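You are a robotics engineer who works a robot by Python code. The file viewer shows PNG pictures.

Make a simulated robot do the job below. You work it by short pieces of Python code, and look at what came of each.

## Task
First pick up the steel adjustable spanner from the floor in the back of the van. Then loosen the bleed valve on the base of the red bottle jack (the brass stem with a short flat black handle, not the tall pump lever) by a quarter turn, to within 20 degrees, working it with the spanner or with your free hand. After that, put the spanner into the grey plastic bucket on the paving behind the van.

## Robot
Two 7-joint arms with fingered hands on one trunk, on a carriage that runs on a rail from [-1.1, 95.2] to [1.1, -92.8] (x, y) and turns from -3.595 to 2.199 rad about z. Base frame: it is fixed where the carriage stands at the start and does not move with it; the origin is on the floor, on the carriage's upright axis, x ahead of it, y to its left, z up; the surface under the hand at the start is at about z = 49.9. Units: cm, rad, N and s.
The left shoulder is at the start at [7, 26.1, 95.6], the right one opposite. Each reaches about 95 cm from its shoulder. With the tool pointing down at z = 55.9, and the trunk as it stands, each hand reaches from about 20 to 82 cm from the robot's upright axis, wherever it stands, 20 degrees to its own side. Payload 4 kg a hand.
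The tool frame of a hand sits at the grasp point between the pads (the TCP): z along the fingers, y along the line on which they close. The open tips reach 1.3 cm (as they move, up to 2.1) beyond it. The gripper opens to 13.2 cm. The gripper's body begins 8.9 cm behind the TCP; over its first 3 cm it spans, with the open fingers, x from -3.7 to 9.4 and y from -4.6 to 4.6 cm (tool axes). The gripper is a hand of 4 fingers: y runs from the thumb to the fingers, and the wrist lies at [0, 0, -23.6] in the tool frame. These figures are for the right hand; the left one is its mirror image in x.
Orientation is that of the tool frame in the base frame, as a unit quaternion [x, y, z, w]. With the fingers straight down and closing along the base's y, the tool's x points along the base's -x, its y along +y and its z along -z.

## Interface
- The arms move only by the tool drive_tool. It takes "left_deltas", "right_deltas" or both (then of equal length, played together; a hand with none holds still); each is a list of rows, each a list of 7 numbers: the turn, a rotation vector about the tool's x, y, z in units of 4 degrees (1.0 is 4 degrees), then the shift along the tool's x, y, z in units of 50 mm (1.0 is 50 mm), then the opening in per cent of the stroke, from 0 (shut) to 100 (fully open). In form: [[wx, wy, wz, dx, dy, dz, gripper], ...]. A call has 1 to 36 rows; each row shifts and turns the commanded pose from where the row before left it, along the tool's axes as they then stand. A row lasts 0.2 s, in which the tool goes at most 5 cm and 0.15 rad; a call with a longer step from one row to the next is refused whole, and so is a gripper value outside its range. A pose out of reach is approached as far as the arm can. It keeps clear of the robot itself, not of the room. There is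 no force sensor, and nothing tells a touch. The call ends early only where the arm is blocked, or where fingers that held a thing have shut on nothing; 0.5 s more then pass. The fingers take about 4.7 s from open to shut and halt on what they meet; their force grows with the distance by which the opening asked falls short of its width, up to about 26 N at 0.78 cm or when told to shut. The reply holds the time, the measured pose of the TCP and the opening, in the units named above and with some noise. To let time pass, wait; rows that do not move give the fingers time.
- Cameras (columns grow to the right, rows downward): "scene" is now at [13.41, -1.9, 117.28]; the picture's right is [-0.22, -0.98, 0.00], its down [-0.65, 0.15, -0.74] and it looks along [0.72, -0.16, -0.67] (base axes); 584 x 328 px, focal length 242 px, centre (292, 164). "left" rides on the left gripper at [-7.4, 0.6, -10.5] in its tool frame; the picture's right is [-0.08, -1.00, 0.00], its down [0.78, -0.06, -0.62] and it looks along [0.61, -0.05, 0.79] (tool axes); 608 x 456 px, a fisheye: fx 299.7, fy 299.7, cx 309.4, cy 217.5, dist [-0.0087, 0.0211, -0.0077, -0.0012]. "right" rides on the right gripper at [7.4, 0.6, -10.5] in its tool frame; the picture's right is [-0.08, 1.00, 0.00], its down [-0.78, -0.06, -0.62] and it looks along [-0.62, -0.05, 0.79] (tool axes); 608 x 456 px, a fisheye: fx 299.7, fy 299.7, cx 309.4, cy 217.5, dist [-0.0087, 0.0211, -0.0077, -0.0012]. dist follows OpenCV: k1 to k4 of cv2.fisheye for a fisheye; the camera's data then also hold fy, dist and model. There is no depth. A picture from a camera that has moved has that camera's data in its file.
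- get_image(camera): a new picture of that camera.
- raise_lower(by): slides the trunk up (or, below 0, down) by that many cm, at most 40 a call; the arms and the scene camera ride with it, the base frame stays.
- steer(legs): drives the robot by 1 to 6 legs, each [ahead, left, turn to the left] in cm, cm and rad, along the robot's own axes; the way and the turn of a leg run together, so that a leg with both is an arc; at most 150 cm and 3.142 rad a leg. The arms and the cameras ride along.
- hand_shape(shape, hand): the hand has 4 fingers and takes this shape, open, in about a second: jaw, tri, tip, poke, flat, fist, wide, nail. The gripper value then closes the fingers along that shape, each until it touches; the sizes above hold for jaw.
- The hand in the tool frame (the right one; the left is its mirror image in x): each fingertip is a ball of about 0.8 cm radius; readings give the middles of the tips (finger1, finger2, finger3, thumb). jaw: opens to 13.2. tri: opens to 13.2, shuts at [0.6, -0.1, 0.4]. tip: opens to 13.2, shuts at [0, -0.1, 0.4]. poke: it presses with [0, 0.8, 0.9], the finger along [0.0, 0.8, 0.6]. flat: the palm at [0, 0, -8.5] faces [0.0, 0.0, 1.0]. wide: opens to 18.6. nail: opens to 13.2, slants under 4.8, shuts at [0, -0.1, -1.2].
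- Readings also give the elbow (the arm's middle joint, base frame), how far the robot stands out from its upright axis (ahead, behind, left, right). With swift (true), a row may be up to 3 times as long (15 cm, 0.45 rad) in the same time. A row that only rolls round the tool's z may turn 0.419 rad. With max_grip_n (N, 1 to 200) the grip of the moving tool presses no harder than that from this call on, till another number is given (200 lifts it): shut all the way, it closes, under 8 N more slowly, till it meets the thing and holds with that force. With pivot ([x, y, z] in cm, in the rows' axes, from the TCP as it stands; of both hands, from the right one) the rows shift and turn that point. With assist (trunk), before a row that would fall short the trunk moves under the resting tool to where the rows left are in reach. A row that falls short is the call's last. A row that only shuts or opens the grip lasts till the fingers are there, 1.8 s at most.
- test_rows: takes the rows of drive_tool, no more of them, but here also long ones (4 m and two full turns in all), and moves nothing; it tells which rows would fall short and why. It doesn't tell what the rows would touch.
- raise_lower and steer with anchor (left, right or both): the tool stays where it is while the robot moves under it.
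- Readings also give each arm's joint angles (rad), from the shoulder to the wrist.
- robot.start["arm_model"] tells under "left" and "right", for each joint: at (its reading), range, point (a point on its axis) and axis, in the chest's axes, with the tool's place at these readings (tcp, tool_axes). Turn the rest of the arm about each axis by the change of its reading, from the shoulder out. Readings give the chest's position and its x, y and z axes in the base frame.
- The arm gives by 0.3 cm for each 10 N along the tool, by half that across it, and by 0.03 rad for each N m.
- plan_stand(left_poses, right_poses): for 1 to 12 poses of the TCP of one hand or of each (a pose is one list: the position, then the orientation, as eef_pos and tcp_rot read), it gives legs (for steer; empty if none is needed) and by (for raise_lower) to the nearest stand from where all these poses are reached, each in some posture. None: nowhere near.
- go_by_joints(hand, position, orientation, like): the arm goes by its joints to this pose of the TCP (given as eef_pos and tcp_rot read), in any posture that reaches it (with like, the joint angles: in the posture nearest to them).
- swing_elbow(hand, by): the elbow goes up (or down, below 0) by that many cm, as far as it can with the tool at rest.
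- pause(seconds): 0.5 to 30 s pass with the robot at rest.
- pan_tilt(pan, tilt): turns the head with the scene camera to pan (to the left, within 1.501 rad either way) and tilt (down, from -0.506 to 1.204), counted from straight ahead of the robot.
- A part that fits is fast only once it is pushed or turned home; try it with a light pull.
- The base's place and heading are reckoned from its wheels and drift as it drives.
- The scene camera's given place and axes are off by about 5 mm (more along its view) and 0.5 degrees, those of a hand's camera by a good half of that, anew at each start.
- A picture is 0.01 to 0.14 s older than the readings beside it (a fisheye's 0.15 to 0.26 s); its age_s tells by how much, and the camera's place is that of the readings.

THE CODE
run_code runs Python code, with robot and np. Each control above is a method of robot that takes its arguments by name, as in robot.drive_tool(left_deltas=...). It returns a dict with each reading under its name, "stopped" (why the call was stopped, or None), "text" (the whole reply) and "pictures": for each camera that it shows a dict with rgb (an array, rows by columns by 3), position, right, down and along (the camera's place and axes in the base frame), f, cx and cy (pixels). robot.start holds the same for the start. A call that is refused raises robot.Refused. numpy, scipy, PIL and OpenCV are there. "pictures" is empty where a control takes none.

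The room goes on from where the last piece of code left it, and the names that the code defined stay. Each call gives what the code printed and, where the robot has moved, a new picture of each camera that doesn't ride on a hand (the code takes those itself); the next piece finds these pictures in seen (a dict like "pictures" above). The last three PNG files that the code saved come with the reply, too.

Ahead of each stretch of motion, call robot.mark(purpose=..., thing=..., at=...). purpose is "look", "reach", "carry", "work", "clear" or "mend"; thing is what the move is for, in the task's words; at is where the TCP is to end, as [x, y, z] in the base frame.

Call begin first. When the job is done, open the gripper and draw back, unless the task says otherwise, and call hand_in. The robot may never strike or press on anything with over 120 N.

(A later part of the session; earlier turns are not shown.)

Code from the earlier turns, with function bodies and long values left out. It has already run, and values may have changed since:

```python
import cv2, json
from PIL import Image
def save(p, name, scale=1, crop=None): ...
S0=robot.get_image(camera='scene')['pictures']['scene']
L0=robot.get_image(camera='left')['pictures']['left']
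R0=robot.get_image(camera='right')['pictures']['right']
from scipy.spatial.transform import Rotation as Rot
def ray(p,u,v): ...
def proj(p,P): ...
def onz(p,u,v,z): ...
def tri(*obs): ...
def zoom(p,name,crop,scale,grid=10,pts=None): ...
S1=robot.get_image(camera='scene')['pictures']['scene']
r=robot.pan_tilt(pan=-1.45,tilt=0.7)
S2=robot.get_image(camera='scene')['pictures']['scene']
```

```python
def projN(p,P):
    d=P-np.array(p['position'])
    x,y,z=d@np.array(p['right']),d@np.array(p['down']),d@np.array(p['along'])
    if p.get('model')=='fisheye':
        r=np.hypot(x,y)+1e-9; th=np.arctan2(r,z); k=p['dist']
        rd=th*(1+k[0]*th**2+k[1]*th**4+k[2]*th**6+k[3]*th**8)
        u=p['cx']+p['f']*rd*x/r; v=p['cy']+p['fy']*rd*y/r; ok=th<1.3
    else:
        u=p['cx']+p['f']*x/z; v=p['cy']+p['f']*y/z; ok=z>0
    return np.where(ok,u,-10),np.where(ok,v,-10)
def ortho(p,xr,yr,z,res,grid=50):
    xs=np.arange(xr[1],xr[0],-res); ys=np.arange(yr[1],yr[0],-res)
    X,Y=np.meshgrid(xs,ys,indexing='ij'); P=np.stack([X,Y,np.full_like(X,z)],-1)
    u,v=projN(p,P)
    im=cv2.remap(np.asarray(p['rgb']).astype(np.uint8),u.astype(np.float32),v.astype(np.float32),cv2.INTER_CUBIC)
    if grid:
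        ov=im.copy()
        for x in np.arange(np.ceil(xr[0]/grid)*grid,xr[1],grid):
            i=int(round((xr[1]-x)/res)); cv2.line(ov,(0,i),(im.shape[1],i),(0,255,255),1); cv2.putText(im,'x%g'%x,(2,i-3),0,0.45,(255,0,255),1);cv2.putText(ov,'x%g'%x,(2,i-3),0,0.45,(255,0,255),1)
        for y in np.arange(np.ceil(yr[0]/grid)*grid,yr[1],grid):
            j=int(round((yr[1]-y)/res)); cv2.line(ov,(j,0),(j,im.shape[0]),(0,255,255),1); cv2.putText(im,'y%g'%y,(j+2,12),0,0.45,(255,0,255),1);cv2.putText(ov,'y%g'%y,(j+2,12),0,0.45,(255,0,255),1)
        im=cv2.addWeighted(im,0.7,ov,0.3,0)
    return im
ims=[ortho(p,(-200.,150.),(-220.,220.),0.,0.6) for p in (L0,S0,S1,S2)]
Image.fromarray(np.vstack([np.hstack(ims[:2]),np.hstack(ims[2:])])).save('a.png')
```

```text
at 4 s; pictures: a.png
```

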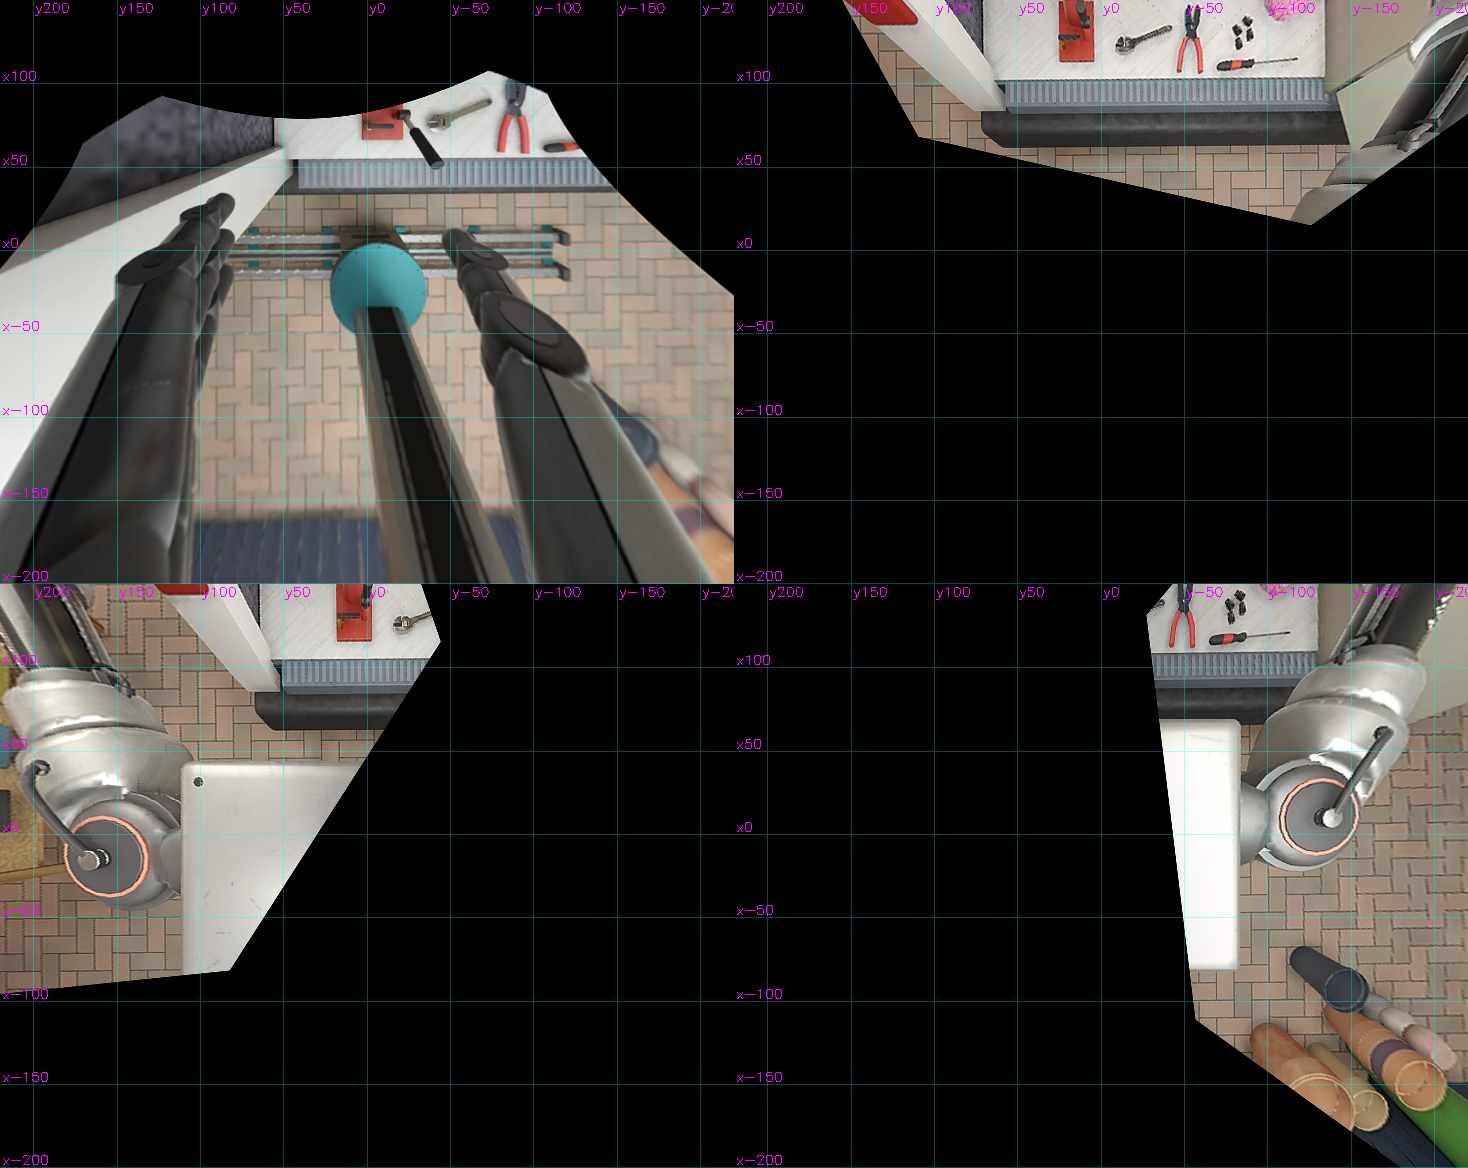

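```python
# jack body: base circle silhouettes, top cap
print('body base L,R,front',onz(S0,219.3,175.5,50.9),onz(S1,480.3,198.5,50.9),onz(S0,228,179.3,50.9),onz(S1,486,206.5,50.9))
for z in (66,67,68,69,70,71,72): print(z,'cap',onz(S0,219.2,138,z),onz(S1,532,167,z),'top L/R',onz(S0,210.3,143,z),onz(S0,229.6,141,z))
print('base BL',onz(S0,212.5,167,50.9),onz(S1,482.5,183,50.9))
zoom(S0,'a.png',(0,100,200,328),5,grid=20)
zoom(L0,'b.png',(100,0,300,200),5,grid=20)
zoom(S1,'c.png',(310,0,470,220),5,grid=20)
```

```text
body base L,R,front [84.84 10.94 50.9 ] [82.99 10.14 50.9 ] [81.99  7.7  50.9 ] [81.63  7.52 50.9 ]
66 cap [88.15  8.   66.  ] [87.78  7.47 66.  ] top L/R [85.8  11.04 66.  ] [85.5   4.42 66.  ]
67 cap [86.69  7.8  67.  ] [86.22  7.46 67.  ] top L/R [84.39 10.79 67.  ] [84.09  4.29 67.  ]
68 cap [85.24  7.61 68.  ] [84.66  7.44 68.  ] top L/R [82.98 10.54 68.  ] [82.69  4.17 68.  ]
69 cap [83.78  7.42 69.  ] [83.1   7.43 69.  ] top L/R [81.57 10.29 69.  ] [81.28  4.05 69.  ]
70 cap [82.32  7.23 70.  ] [81.54  7.41 70.  ] top L/R [80.15 10.03 70.  ] [79.88  3.92 70.  ]
71 cap [80.86  7.03 71.  ] [79.98  7.4  71.  ] top L/R [78.74  9.78 71.  ] [78.47  3.8  71.  ]
72 cap [79.41  6.84 72.  ] [78.42  7.39 72.  ] top L/R [77.33  9.53 72.  ] [77.06  3.68 72.  ]
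base BL [90.43 13.61 50.9 ] [89.6  13.22 50.9 ]
at 4 s; pictures: a.png, b.png, c.png
```

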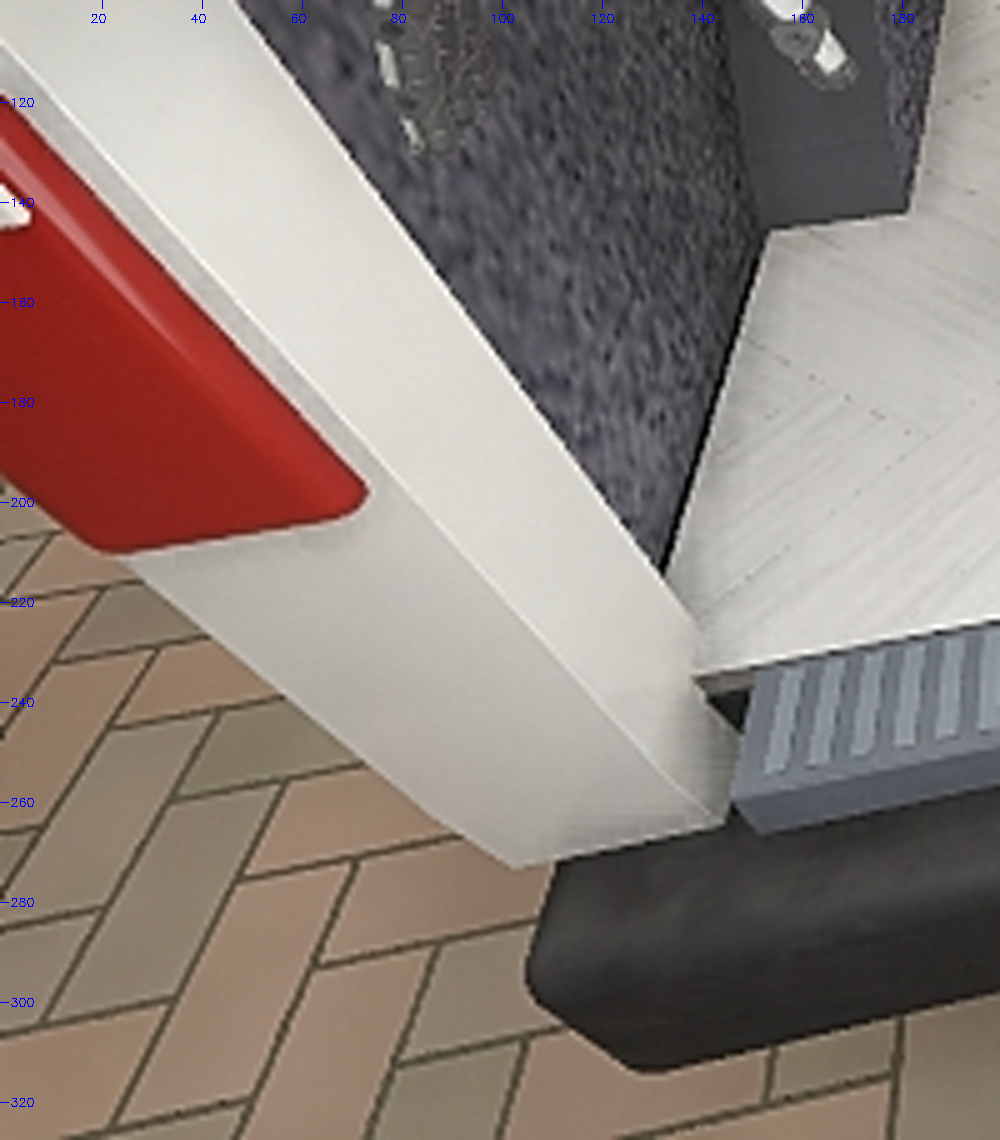

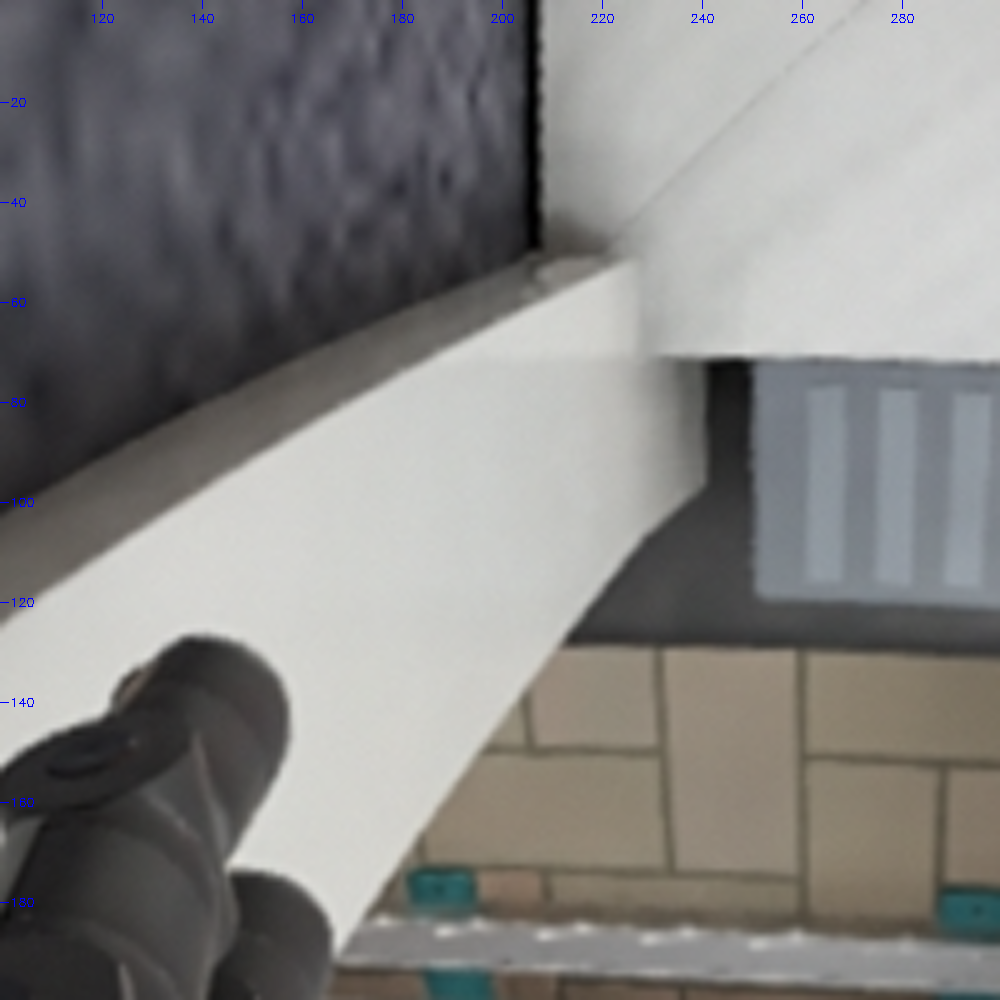

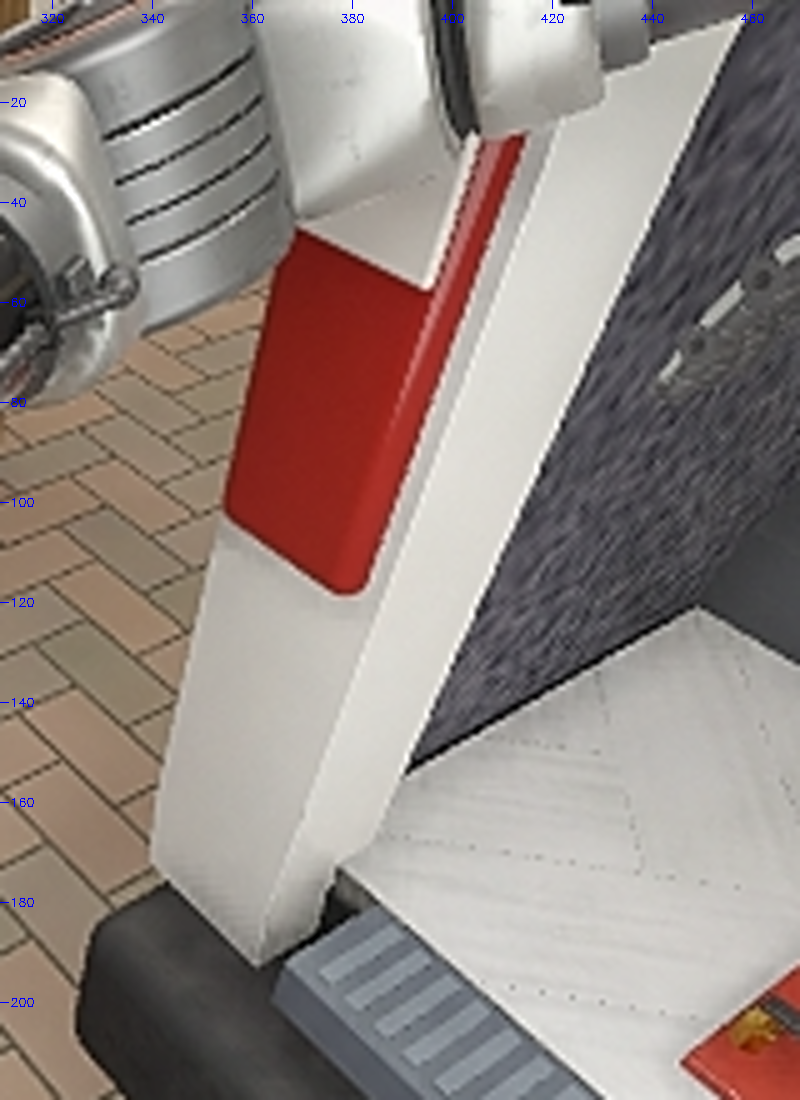

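```python
print('floor corner',*tri((S0,138,235),(L0,229,71),(S1,376.5,173)))
print('sill corner',*tri((S0,146,259.5),(L0,251,119),(S1,367,191.5)))
print('pillar foot',*tri((S0,144,264),(L0,240.5,96.5),(S1,361,193)))
def vline(a,b):
    o1,d1=ray(*a);o2,d2=ray(*b)
    t=np.linalg.solve(np.array([d1[:2],-d2[:2]]).T,(o2-o1)[:2]); return o1+d1*t[0],o2+d2*t[1]
print('pillar near edge',vline((S0,60,172),(L0,190,158)))
print('pillar far edge',vline((S0,80,144),(L0,140,99)))
print('pillar outer',onz(S0,103,273,35),onz(S0,103,273,38))
print('bumper', *tri((S0,105,292),(R0,586,40),(S1,325,200)))
for z in (38,41,44): print(z,onz(L0,260,129,z),onz(S0,160,295,z),onz(R0,300,1,z))
print('right wall',onz(S0,450,177,49.9),onz(R0,61,128,49.9),onz(S2,170,171,49.9))
print('door',onz(S0,520,221,44),onz(S0,535,228,44), onz(S2,248,133,44),onz(S2,229,10,100))
AM=robot.start['arm_model']
def fk(side,q,chest,head):
    m=AM[side]; T=np.eye(4); pts=[];axs=[]
    C=np.eye(4); C[:3,:3]=Rot.from_rotvec([0,0,head]).as_matrix(); C[:3,3]=chest
    T=C.copy()
    for i in range(7):
        p=np.array(m['point'][i]);a=np.array(m['axis'][i]);a=a/np.linalg.norm(a)
        pts.append(T[:3,:3]@p+T[:3,3]);axs.append(T[:3,:3]@a)
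        Ri=Rot.from_rotvec(a*(q[i]-m['at'][i])).as_matrix()
        Ti=np.eye(4);Ti[:3,:3]=Ri;Ti[:3,3]=p-Ri@p
        T=T@Ti
    return T[:3,:3]@np.array(m['tcp'])+T[:3,3], T[:3,:3]@np.array(m['tool_axes']).T, np.array(pts),np.array(axs)
def ik(side,P,R,q0,chest,head,it=100):
    q=np.array(q0,float); rg=np.array(AM[side]['range'])
    for _ in range(it):
        p,Rm,pts,axs=fk(side,q,chest,head)
        e=np.r_[(P-p)/30,Rot.from_matrix(R@Rm.T).as_rotvec()]
        if np.linalg.norm(e)<1e-4:break
        J=np.vstack([np.cross(axs,p-pts).T/30,axs.T])
        w=np.ones(7)
        for k in range(3):
            Jw=J*w; dq=w*(Jw.T@np.linalg.solve(Jw@Jw.T+1e-3*np.eye(6),e))
            bad=((q<=rg[:,0]+1e-6)&(dq<0))|((q>=rg[:,1]-1e-6)&(dq>0))
            if not bad.any():break
            w[bad]=0
        dq*=min(1,0.2/np.abs(dq).max())
        q=np.clip(q+dq,rg[:,0],rg[:,1])
    return q,np.linalg.norm(e)
def Rdown(ang):  # tool y at heading ang (deg), z down
    a=np.radians(ang); y=np.array([np.cos(a),np.sin(a),0]); z=np.array([0,0,-1.]); return np.column_stack([np.cross(y,z),y,z])
def quat(R): return list(Rot.from_matrix(R).as_quat())
for ang in (23,203):
    print(robot.plan_stand(right_poses=[[77,-14,50.5]+quat(Rdown(ang)),[77,-14,62]+quat(Rdown(ang))])['text'])
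```

```text
floor corner [64.04 36.   49.87] [0.33, 0.1, 0.34]
sill corner [55.28 32.05 49.81] [0.12, 0.05, 0.07]
pillar foot [57.65 35.34 43.37] [0.26, 0.01, 0.25]
pillar near edge (array([57.8 , 35.83, 83.53]), array([57.8 , 35.83, 70.48]))
pillar far edge (array([67.61, 35.99, 83.3 ]), array([67.61, 35.99, 79.09]))
pillar outer [62.69 52.56 35.  ] [60.89 50.58 38.  ]
bumper [50.74 44.6  40.  ] [2.6, 2.08, 4.66]
38 [48.68 32.19 38.  ] [49.66 31.27 38.  ] [ 51.84 -23.94  38.  ]
41 [49.87 31.75 41.  ] [48.29 30.02 41.  ] [ 52.02 -23.86  41.  ]
44 [51.07 31.31 44.  ] [46.92 28.76 44.  ] [ 52.2  -23.79  44.  ]
right wall [ 65.09 -77.13  49.9 ] [ 65.61 -78.53  49.9 ] [ 66.08 -77.85  49.9 ]
door [ 44.8  -92.79  44.  ] [ 41.26 -95.29  44.  ] [  44.18 -119.21   44.  ] [  50.96 -136.09  100.  ]
legs: [[0.0, 0.0, 0.524]]
by: -10.0
legs: [[0.0, 0.0, 0.524]]
by: -10.0
at 4 s; pictures: scene
```

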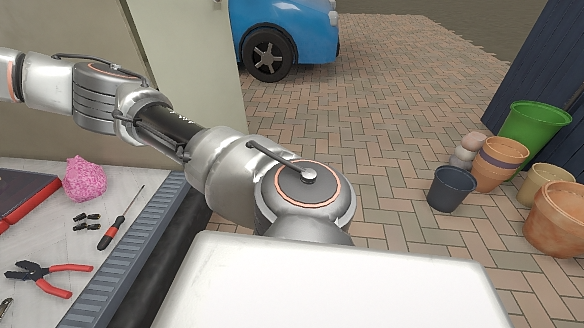

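```python
qR0=np.array(robot.start['right_joint angles']);qL0=np.array(robot.start['left_joint angles'])
for q4 in (0.035,0.2,0.4,0.6,0.8,1.0):
    q=qR0.copy();q[3]=q4; p,R,pts,ax=fk('right',q,[0,0,95.68],0); print(q4,round(np.linalg.norm(pts[5]-pts[1]),1))
for head in (0,0.15,0.25,0.3):
  for dz in (-10,-15):
    for ang in (23,203):
        q0=qR0.copy(); q0[6]=0.1 if ang>100 else 2.9
        q,e=ik('right',np.array([77,-14,50.5]),Rdown(ang),q0,[0,0,95.68+dz],head)
        print(head,dz,ang,q,round(e,4),fk('right',q,[0,0,95.68+dz],head)[2][3])
  q,e=ik('left',np.array([66.19,22.5,89.8]),Rdown(90),qL0,[0,0,95.68],head); print(' left anchored',q,round(e,4),fk('left',q,[0,0,95.68],head)[2][3])
```

```text
0.035 70.6
0.2 70.2
0.4 69.1
0.6 67.3
0.8 64.8
1.0 61.7
0 -10 23 [ 1.3  -0.05 -0.31  0.23 -2.86  1.52  2.85] 0.039 [ 43.64 -23.43  78.7 ]
0 -10 203 [ 1.39 -0.07 -0.3   0.03 -2.86  1.42 -0.32] 0.0396 [ 44.03 -22.41  82.02]
0 -15 23 [ 1.46 -0.07 -0.29  0.03 -2.86  1.49  2.82] 0.0208 [ 44.2  -22.41  79.64]
0 -15 203 [ 1.46 -0.07 -0.29  0.03 -2.86  1.49 -0.32] 0.0207 [ 44.2  -22.42  79.64]
 left anchored [ 1.65  0.5  -1.17  1.43  1.58 -2.01  2.52] 0.0 [40.97 41.28 99.45]
0.15 -10 23 [ 1.16  0.25 -0.59  0.61 -2.51  1.66  3.  ] 0.0 [ 46.14 -26.92  73.59]
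0.15 -10 203 [ 1.32  0.32 -1.25  0.54 -1.9   1.49 -0.06] 0.0 [ 47.2  -28.29  77.78]
0.15 -15 23 [ 1.19  0.25 -0.51  0.69 -2.57  1.78  3.  ] 0.0 [ 46.5  -27.11  69.75]
0.15 -15 203 [ 1.39  0.35 -1.25  0.6  -1.88  1.57 -0.03] 0.0 [ 47.51 -29.32  75.05]
 left anchored [ 1.68  0.24 -1.21  1.19  1.53 -1.97  2.39] 0.0 [ 38.28  38.19 100.82]
0.25 -10 23 [ 1.01  0.35 -0.34  0.86 -2.65  1.8   3.  ] 0.0 [ 46.62 -27.32  69.25]
0.25 -10 203 [ 1.28  0.53 -1.24  0.76 -1.87  1.51  0.04] 0.0 [ 48.77 -31.32  77.  ]
0.25 -15 23 [ 1.05  0.35 -0.3   0.92 -2.68  1.91  3.  ] 0.0001 [ 47.33 -27.21  65.75]
0.25 -15 203 [ 1.35  0.55 -1.23  0.81 -1.86  1.59  0.07] 0.0001 [ 49.08 -32.05  74.26]
 left anchored [ 1.71  0.05 -1.24  0.99  1.5  -1.93  2.27] 0.0001 [ 36.28  35.11 101.99]
0.3 -10 23 [ 0.94  0.4  -0.26  0.95 -2.68  1.85  3.  ] 0.0 [ 46.89 -27.33  67.72]
0.3 -10 203 [ 1.26  0.63 -1.23  0.85 -1.86  1.52  0.08] 0.0 [ 49.45 -32.41  76.83]
0.3 -15 23 [ 0.99  0.4  -0.23  1.   -2.7   1.96  3.  ] 0.0 [ 47.74 -27.15  64.3 ]
0.3 -15 203 [ 1.32  0.65 -1.22  0.89 -1.85  1.6   0.1 ] 0.0 [ 49.76 -33.05  74.03]
 left anchored [ 1.73 -0.06 -1.25  0.86  1.49 -1.91  2.19] 0.0 [ 35.22  32.96 102.68]
at 4 s; pictures: none, as the robot has not moved
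```

```python
from scipy.spatial.transform import Slerp
def pose(r,side): return np.array(r[side+'_eef_pos'],float), Rot.from_quat(r[side+'_tcp_rot']).as_matrix()
def rows_from(P0,R0_,poses):
    rows=[];P=P0;R=R0_
    for (P1,R1,g) in poses:
        w=Rot.from_matrix(R.T@R1).as_rotvec()/np.radians(4); d=R.T@(np.array(P1)-P)/5
        rows.append([float(x) for x in (*w,*d,g)]); P=np.array(P1);R=R1
    return rows
def brief(r,sides=('left','right')):
    print('t',r['time'],'stopped',r['stopped'],'base',r['robot x, y, heading'],'chest',r['chest position'])
    for s in sides: print(s,r[s+'_eef_pos'],r[s+'_tcp_rot'],'w',r[s+'_width'],'q',r[s+'_joint angles'],'elbow',r[s+'_elbow'],'tips',r[s+'_fingertips'])
robot.mark(purpose='reach',thing='steel adjustable spanner',at=[77,-14,50.4])
r=robot.pan_tilt(pan=-0.3,tilt=0.68)
r=robot.steer(legs=[[0,0,0.25]],anchor='both'); brief(r)
if r['stopped'] is None:
    r=robot.raise_lower(by=-10); brief(r)
L1=robot.get_image(camera='left')['pictures']['left']; save(L1,'a.png',2)
R1=robot.get_image(camera='right')['pictures']['right']; save(R1,'b.png',2)
```

```text
t 8.8 stopped None base [0.09, -0.04, 0.249] chest [0.06, 0.01, 95.64]
left [66.09, 22.11, 89.85] [0.0, 1.0, 0.001, 0.0] w 13.19 q [1.709, 0.049, -1.229, 0.993, 1.494, -1.943, 2.278] elbow [36.24, 34.86, 102.11] tips [[-2.35, 7.33, 0.47], [-0.01, 7.35, 0.52], [2.32, 7.43, 0.57], [0.02, -7.57, 0.43]]
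right [62.81, -23.23, 89.81] [0.002, 1.0, 0.002, 0.001] w 13.19 q [1.681, 0.96, -1.225, 1.438, -1.56, 2.009, 2.313] elbow [43.2, -45.7, 99.27] tips [[2.33, 7.4, 0.49], [-0.04, 7.39, 0.44], [-2.29, 7.48, 0.55], [0.03, -7.55, 0.36]]
t 10.7 stopped None base [0.09, -0.04, 0.249] chest [-0.01, 0.01, 85.67]
left [66.14, 22.09, 79.9] [0.0, 1.0, 0.001, 0.0] w 13.19 q [1.712, 0.049, -1.232, 0.993, 1.497, -1.941, 2.278] elbow [36.63, 34.9, 91.95] tips [[-2.35, 7.33, 0.47], [-0.01, 7.35, 0.52], [2.32, 7.43, 0.57], [0.02, -7.57, 0.43]]
right [62.8, -23.23, 79.9] [0.002, 1.0, 0.002, 0.001] w 13.19 q [1.681, 0.96, -1.223, 1.438, -1.562, 2.009, 2.313] elbow [43.36, -46.15, 89.34] tips [[2.33, 7.4, 0.49], [-0.04, 7.39, 0.44], [-2.29, 7.48, 0.55], [0.03, -7.55, 0.36]]
at 11 s; pictures: scene, a.png, b.png
```

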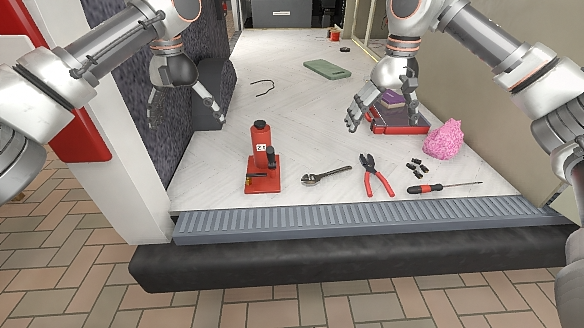

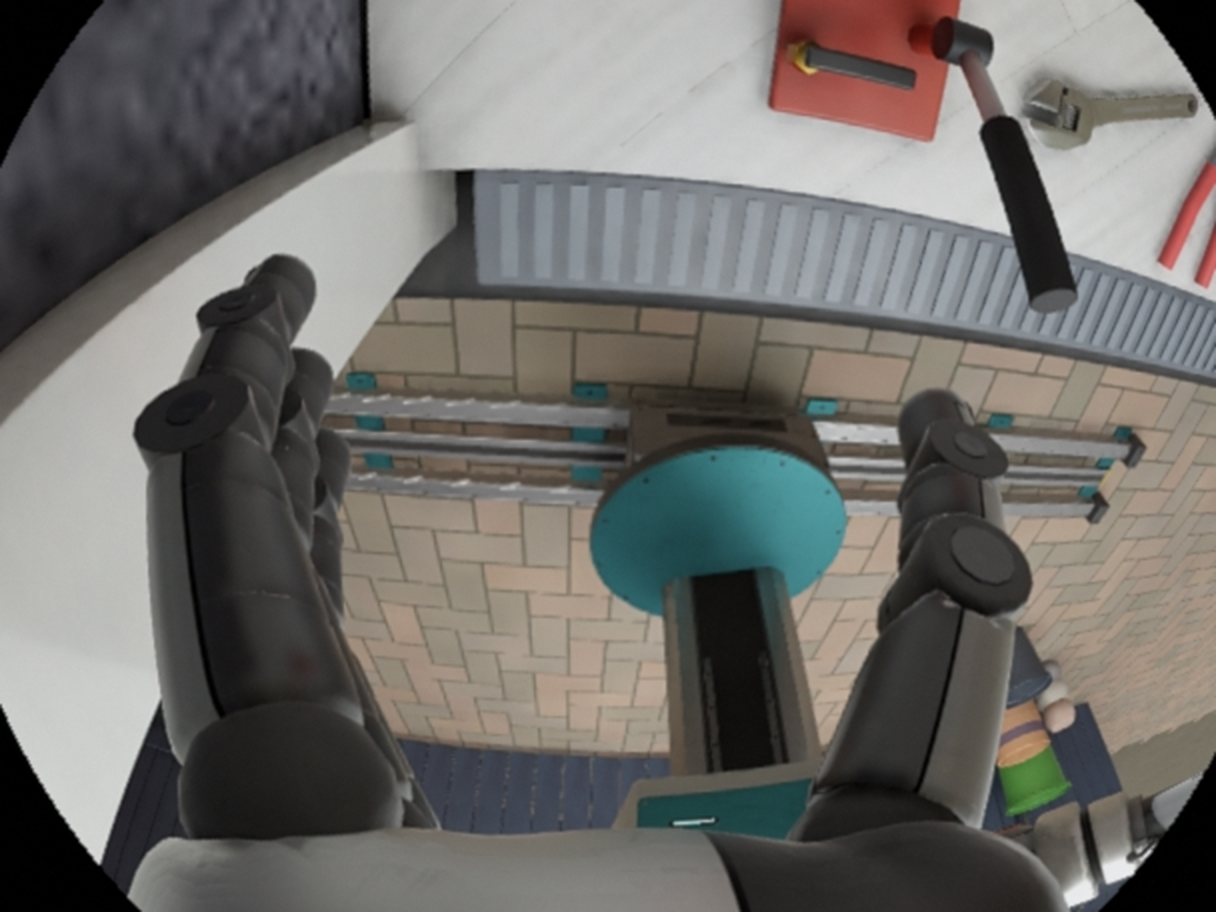

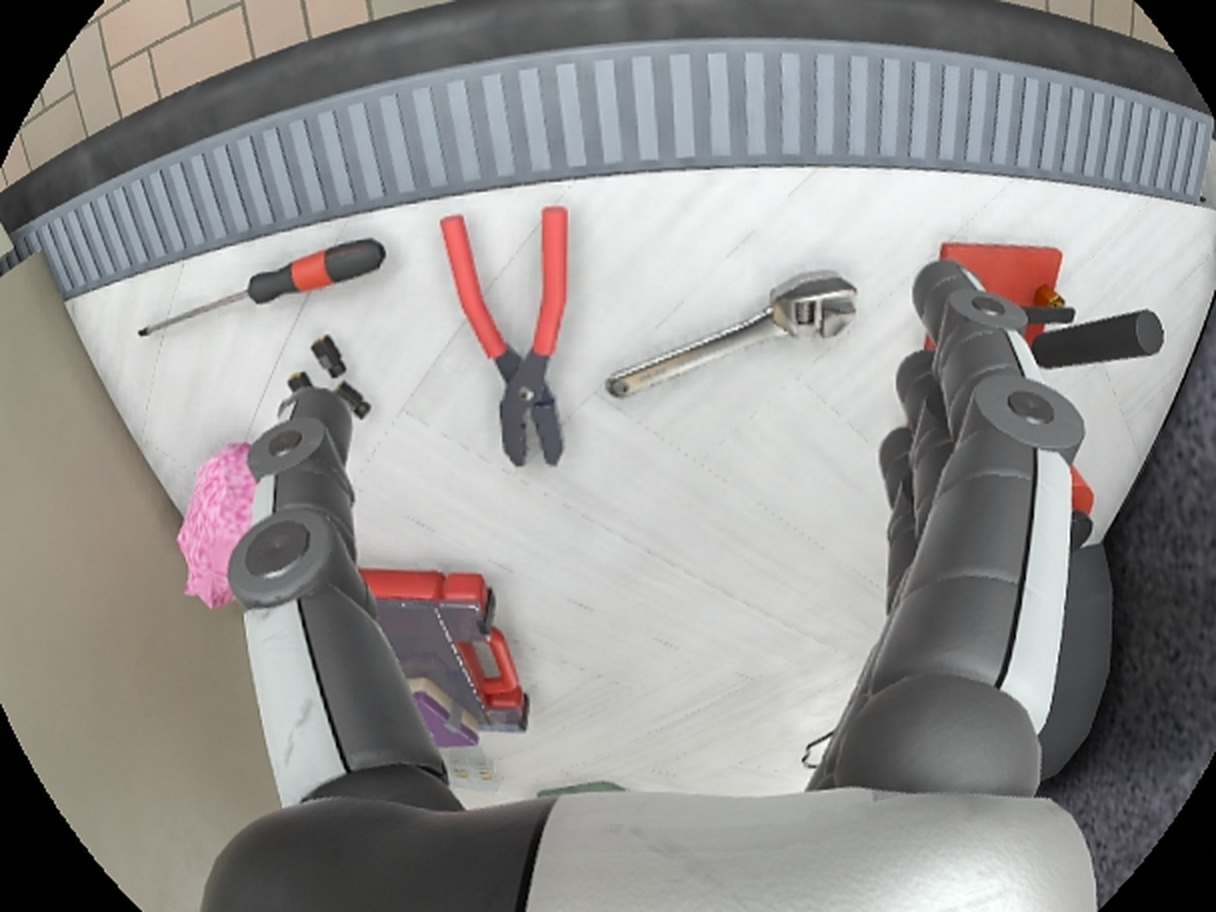

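```python
def avgpic(cam,n=4):
    ps=[robot.get_image(camera=cam)['pictures'][cam] for _ in range(n)]
    p=dict(ps[-1]); p['rgb']=np.mean([np.asarray(x['rgb'],float) for x in ps],0).round().astype(np.uint8); return p
S3=avgpic('scene');R1=avgpic('right');L1=avgpic('left')
Image.fromarray(np.vstack([ortho(p,(70.,85.),(-29.,-2.),50.7,0.03,grid=2) for p in (R1,L1,S3)])).save('a.png')
zoom(R1,'b.png',(295,120,440,210),9)
zoom(S3,'c.png',(235,110,360,200),10)
```

```text
at 11 s; pictures: a.png, b.png, c.png
```

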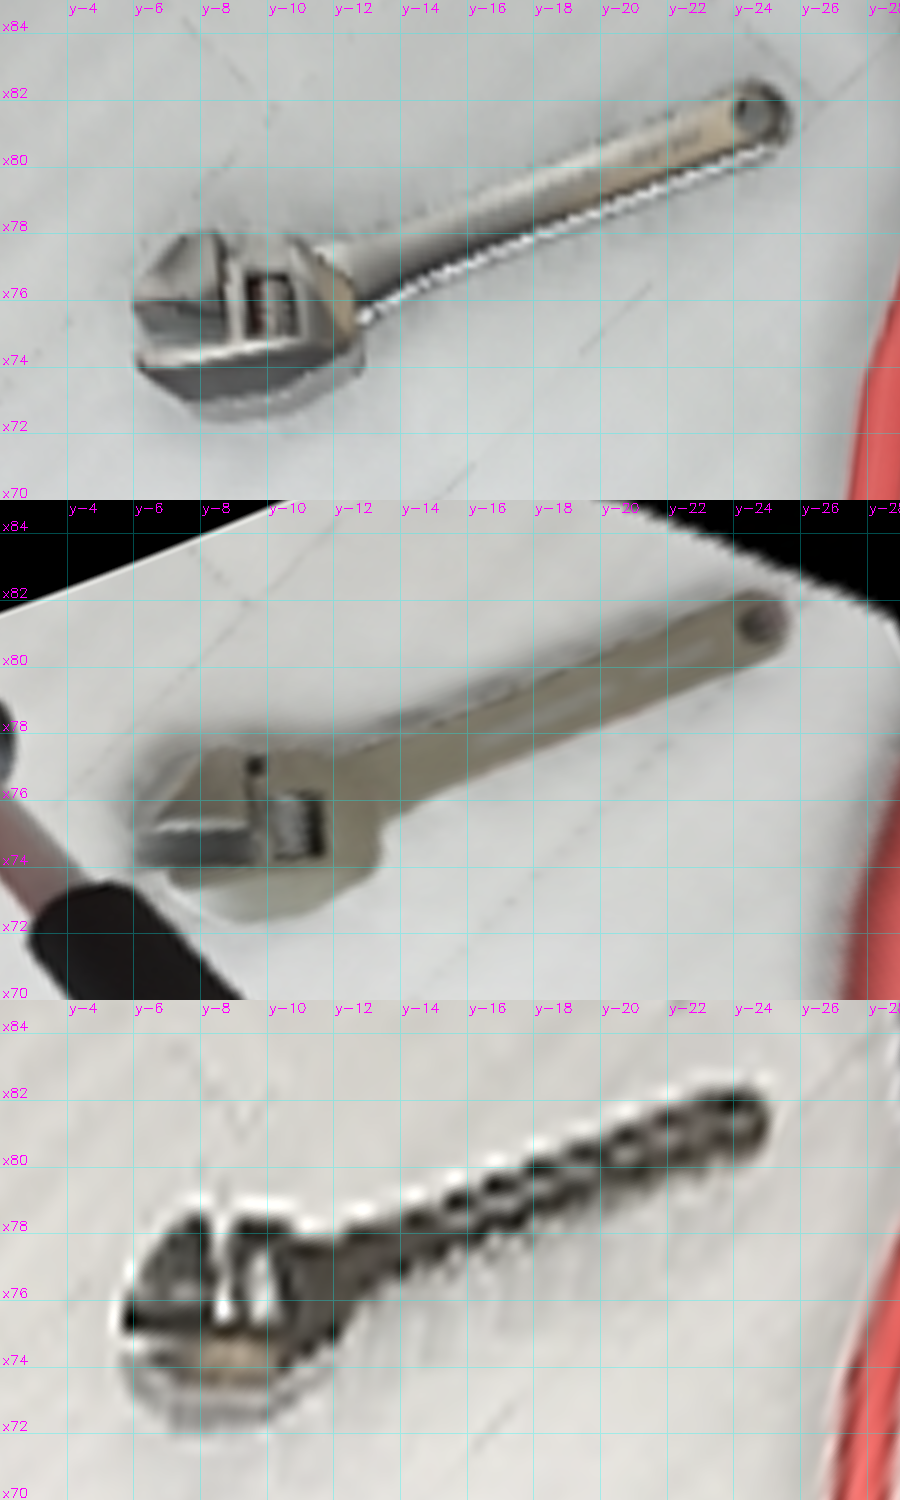

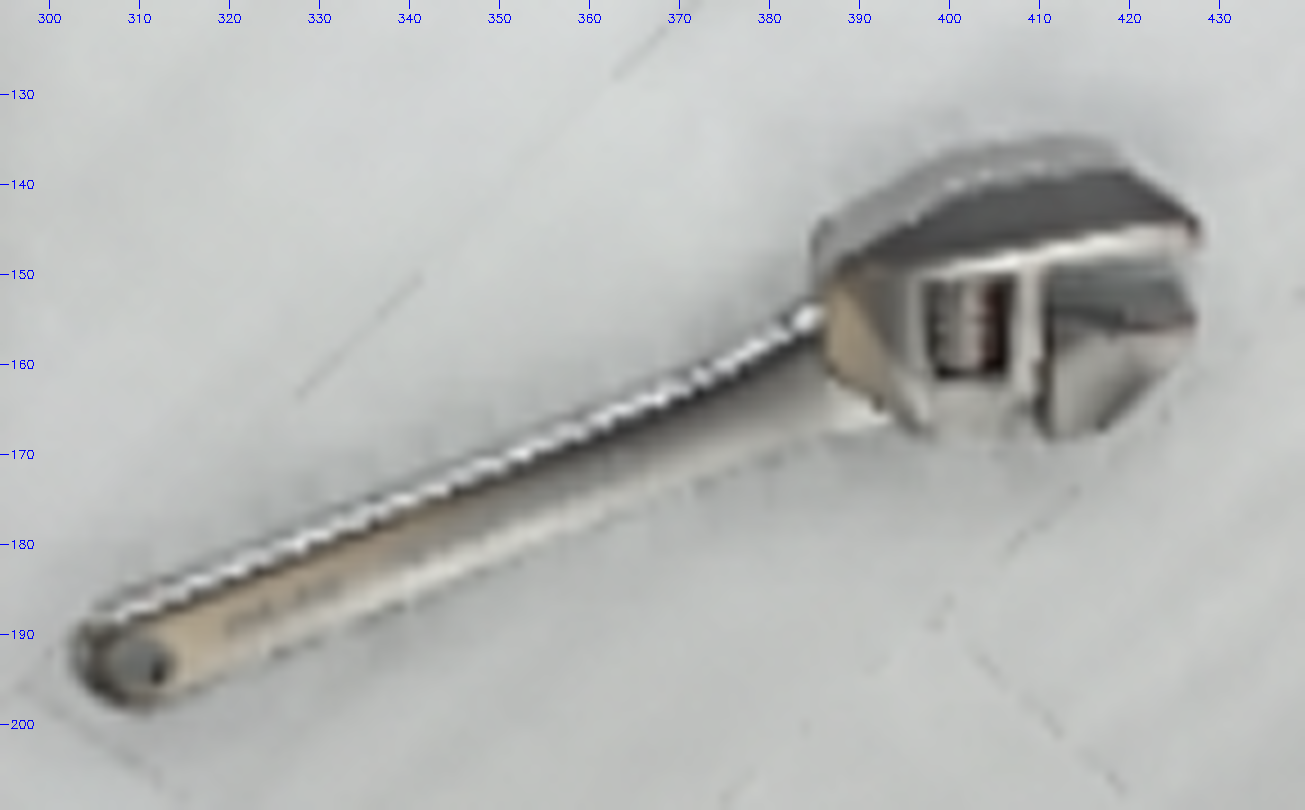

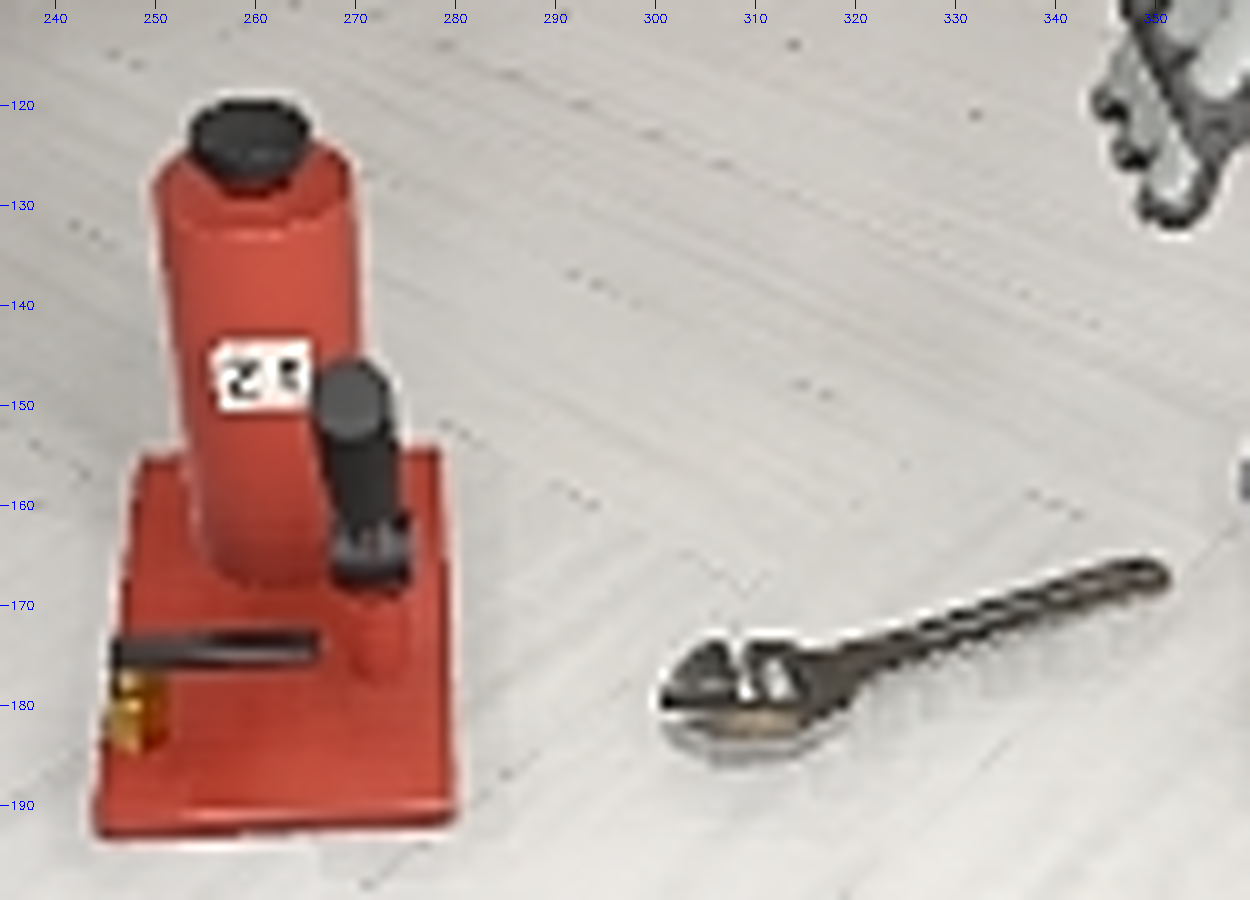

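```python
def prof(n,ramp=3):
    v=np.array([min(1,(i+1)/(ramp+1),(n-i)/(ramp+1)) for i in range(n)]); return np.cumsum(v)/v.sum()
def line(P0,R0_,P1,R1_,g0,g1,n,ramp=3,ctrl=None):
    rv=Rot.from_matrix(R1_@R0_.T).as_rotvec(); out=[];P1=np.array(P1,float)
    for i,s in enumerate(prof(n,ramp)):
        P=P0+(P1-P0)*s if ctrl is None else (1-s)**2*P0+2*s*(1-s)*np.array(ctrl)+s*s*P1
        out.append((P,Rot.from_rotvec(rv*s).as_matrix()@R0_,g0+(g1-g0)*(i+1)/n))
    return out
P,R=pose(r,'right')
Rg=Rdown(201.5)
rows=rows_from(P,R,line(P,R,[78.0,-16.1,57.0],Rg,100,32,18,ctrl=[75,-17.5,69]))
t=robot.test_rows(right_deltas=rows); print(t['text'])
```

```text
every row is in reach
right fingertips at the last pose, as now bent (base frame): [[72.0, -21.0, 56.4], [71.2, -18.8, 56.4], [70.3, -16.7, 56.4], [85.0, -13.4, 56.5]]
at 11 s; pictures: scene
```

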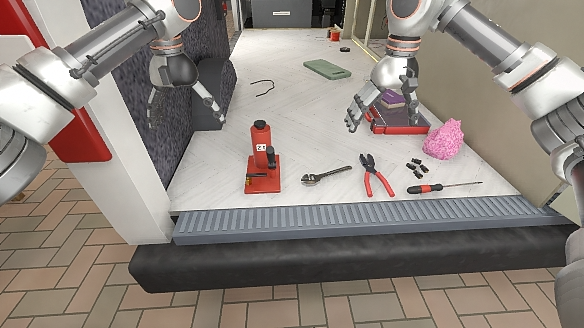

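```python
robot.mark(purpose='reach',thing='steel adjustable spanner',at=[78.0,-16.1,51.6])
r=robot.drive_tool(right_deltas=rows); brief(r,['right'])
R2=avgpic('right'); save(R2,'a.png',2)
Image.fromarray(ortho(R2,(70.,85.),(-29.,-2.),50.8,0.03,grid=2)).save('b.png')
```

```text
t 15.0 stopped None base [0.09, -0.04, 0.249] chest [0.04, 0.0, 85.65]
right [77.98, -16.12, 56.75] [0.827, -0.562, 0.0, 0.0] w 4.06 q [1.477, 0.571, -1.524, 0.745, -1.623, 1.51, 0.044] elbow [49.32, -32.47, 82.51] tips [[2.39, 2.72, 0.51], [0.04, 2.76, 0.59], [-2.29, 2.73, 0.46], [-0.04, -3.0, 0.22]]
at 15 s; pictures: scene, a.png, b.png
```

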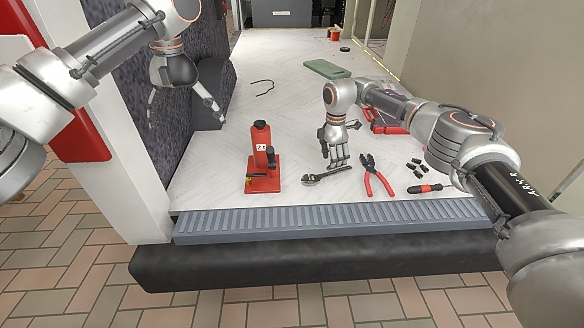

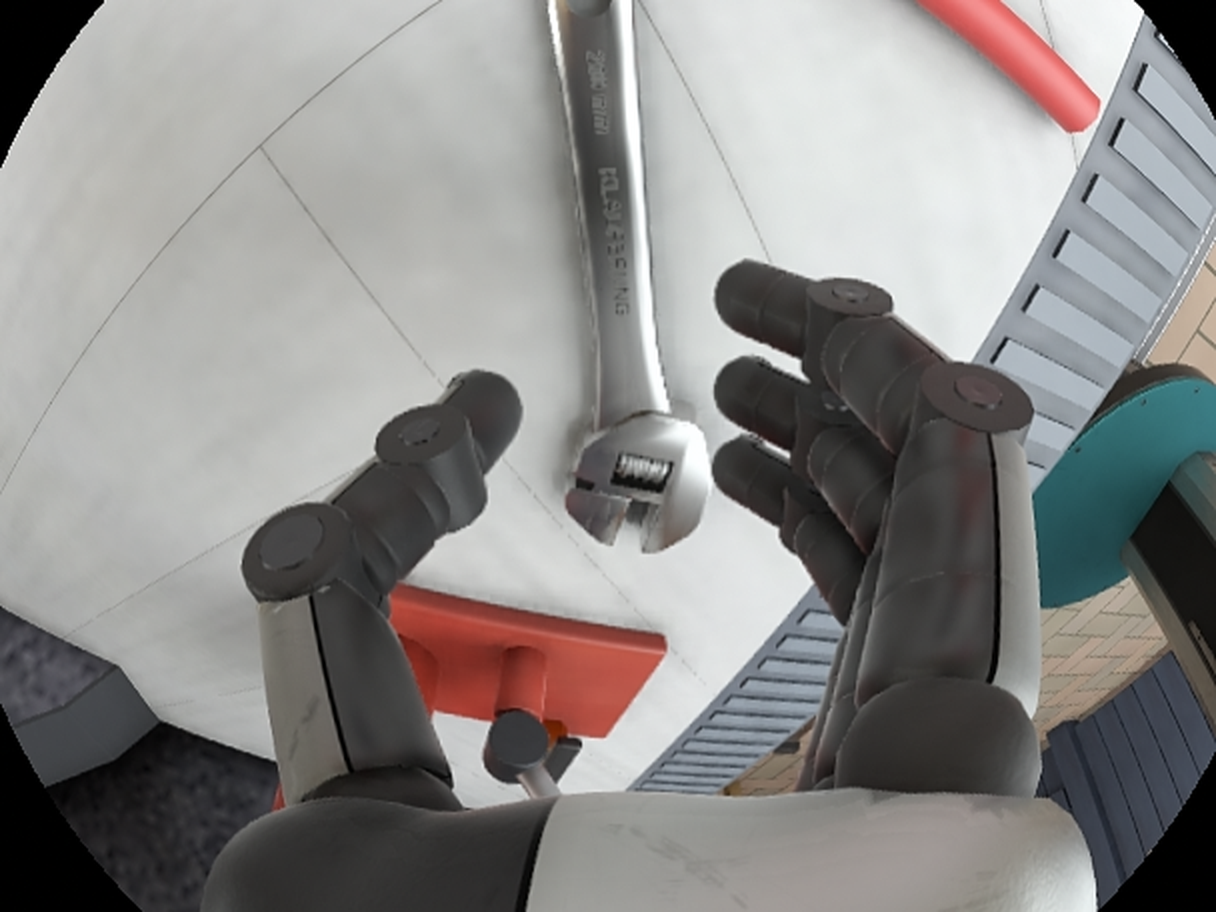

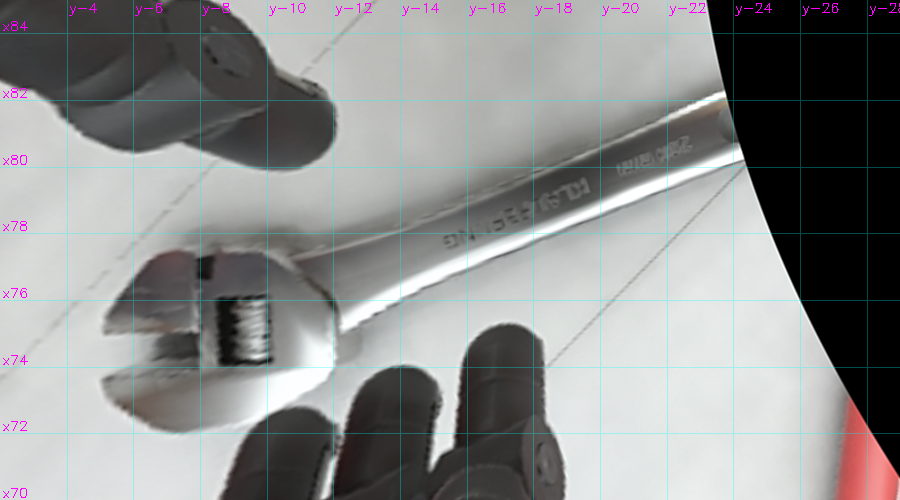

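```python
def enh(im):
    g=im.astype(float); b=cv2.GaussianBlur(g,(0,0),15); return np.clip(128+(g-b)*4,0,255).astype(np.uint8)
Image.fromarray(np.hstack([enh(ortho(p,(66.,94.),(-28.,-4.),49.9,0.035,grid=2)) for p in (R1,R2)])).save('a.png')
zoom(R2,'b.png',(260,190,370,290),9)
zoom(R2,'c.png',(250,0,350,100),9)
```

```text
at 15 s; pictures: a.png, b.png, c.png
```

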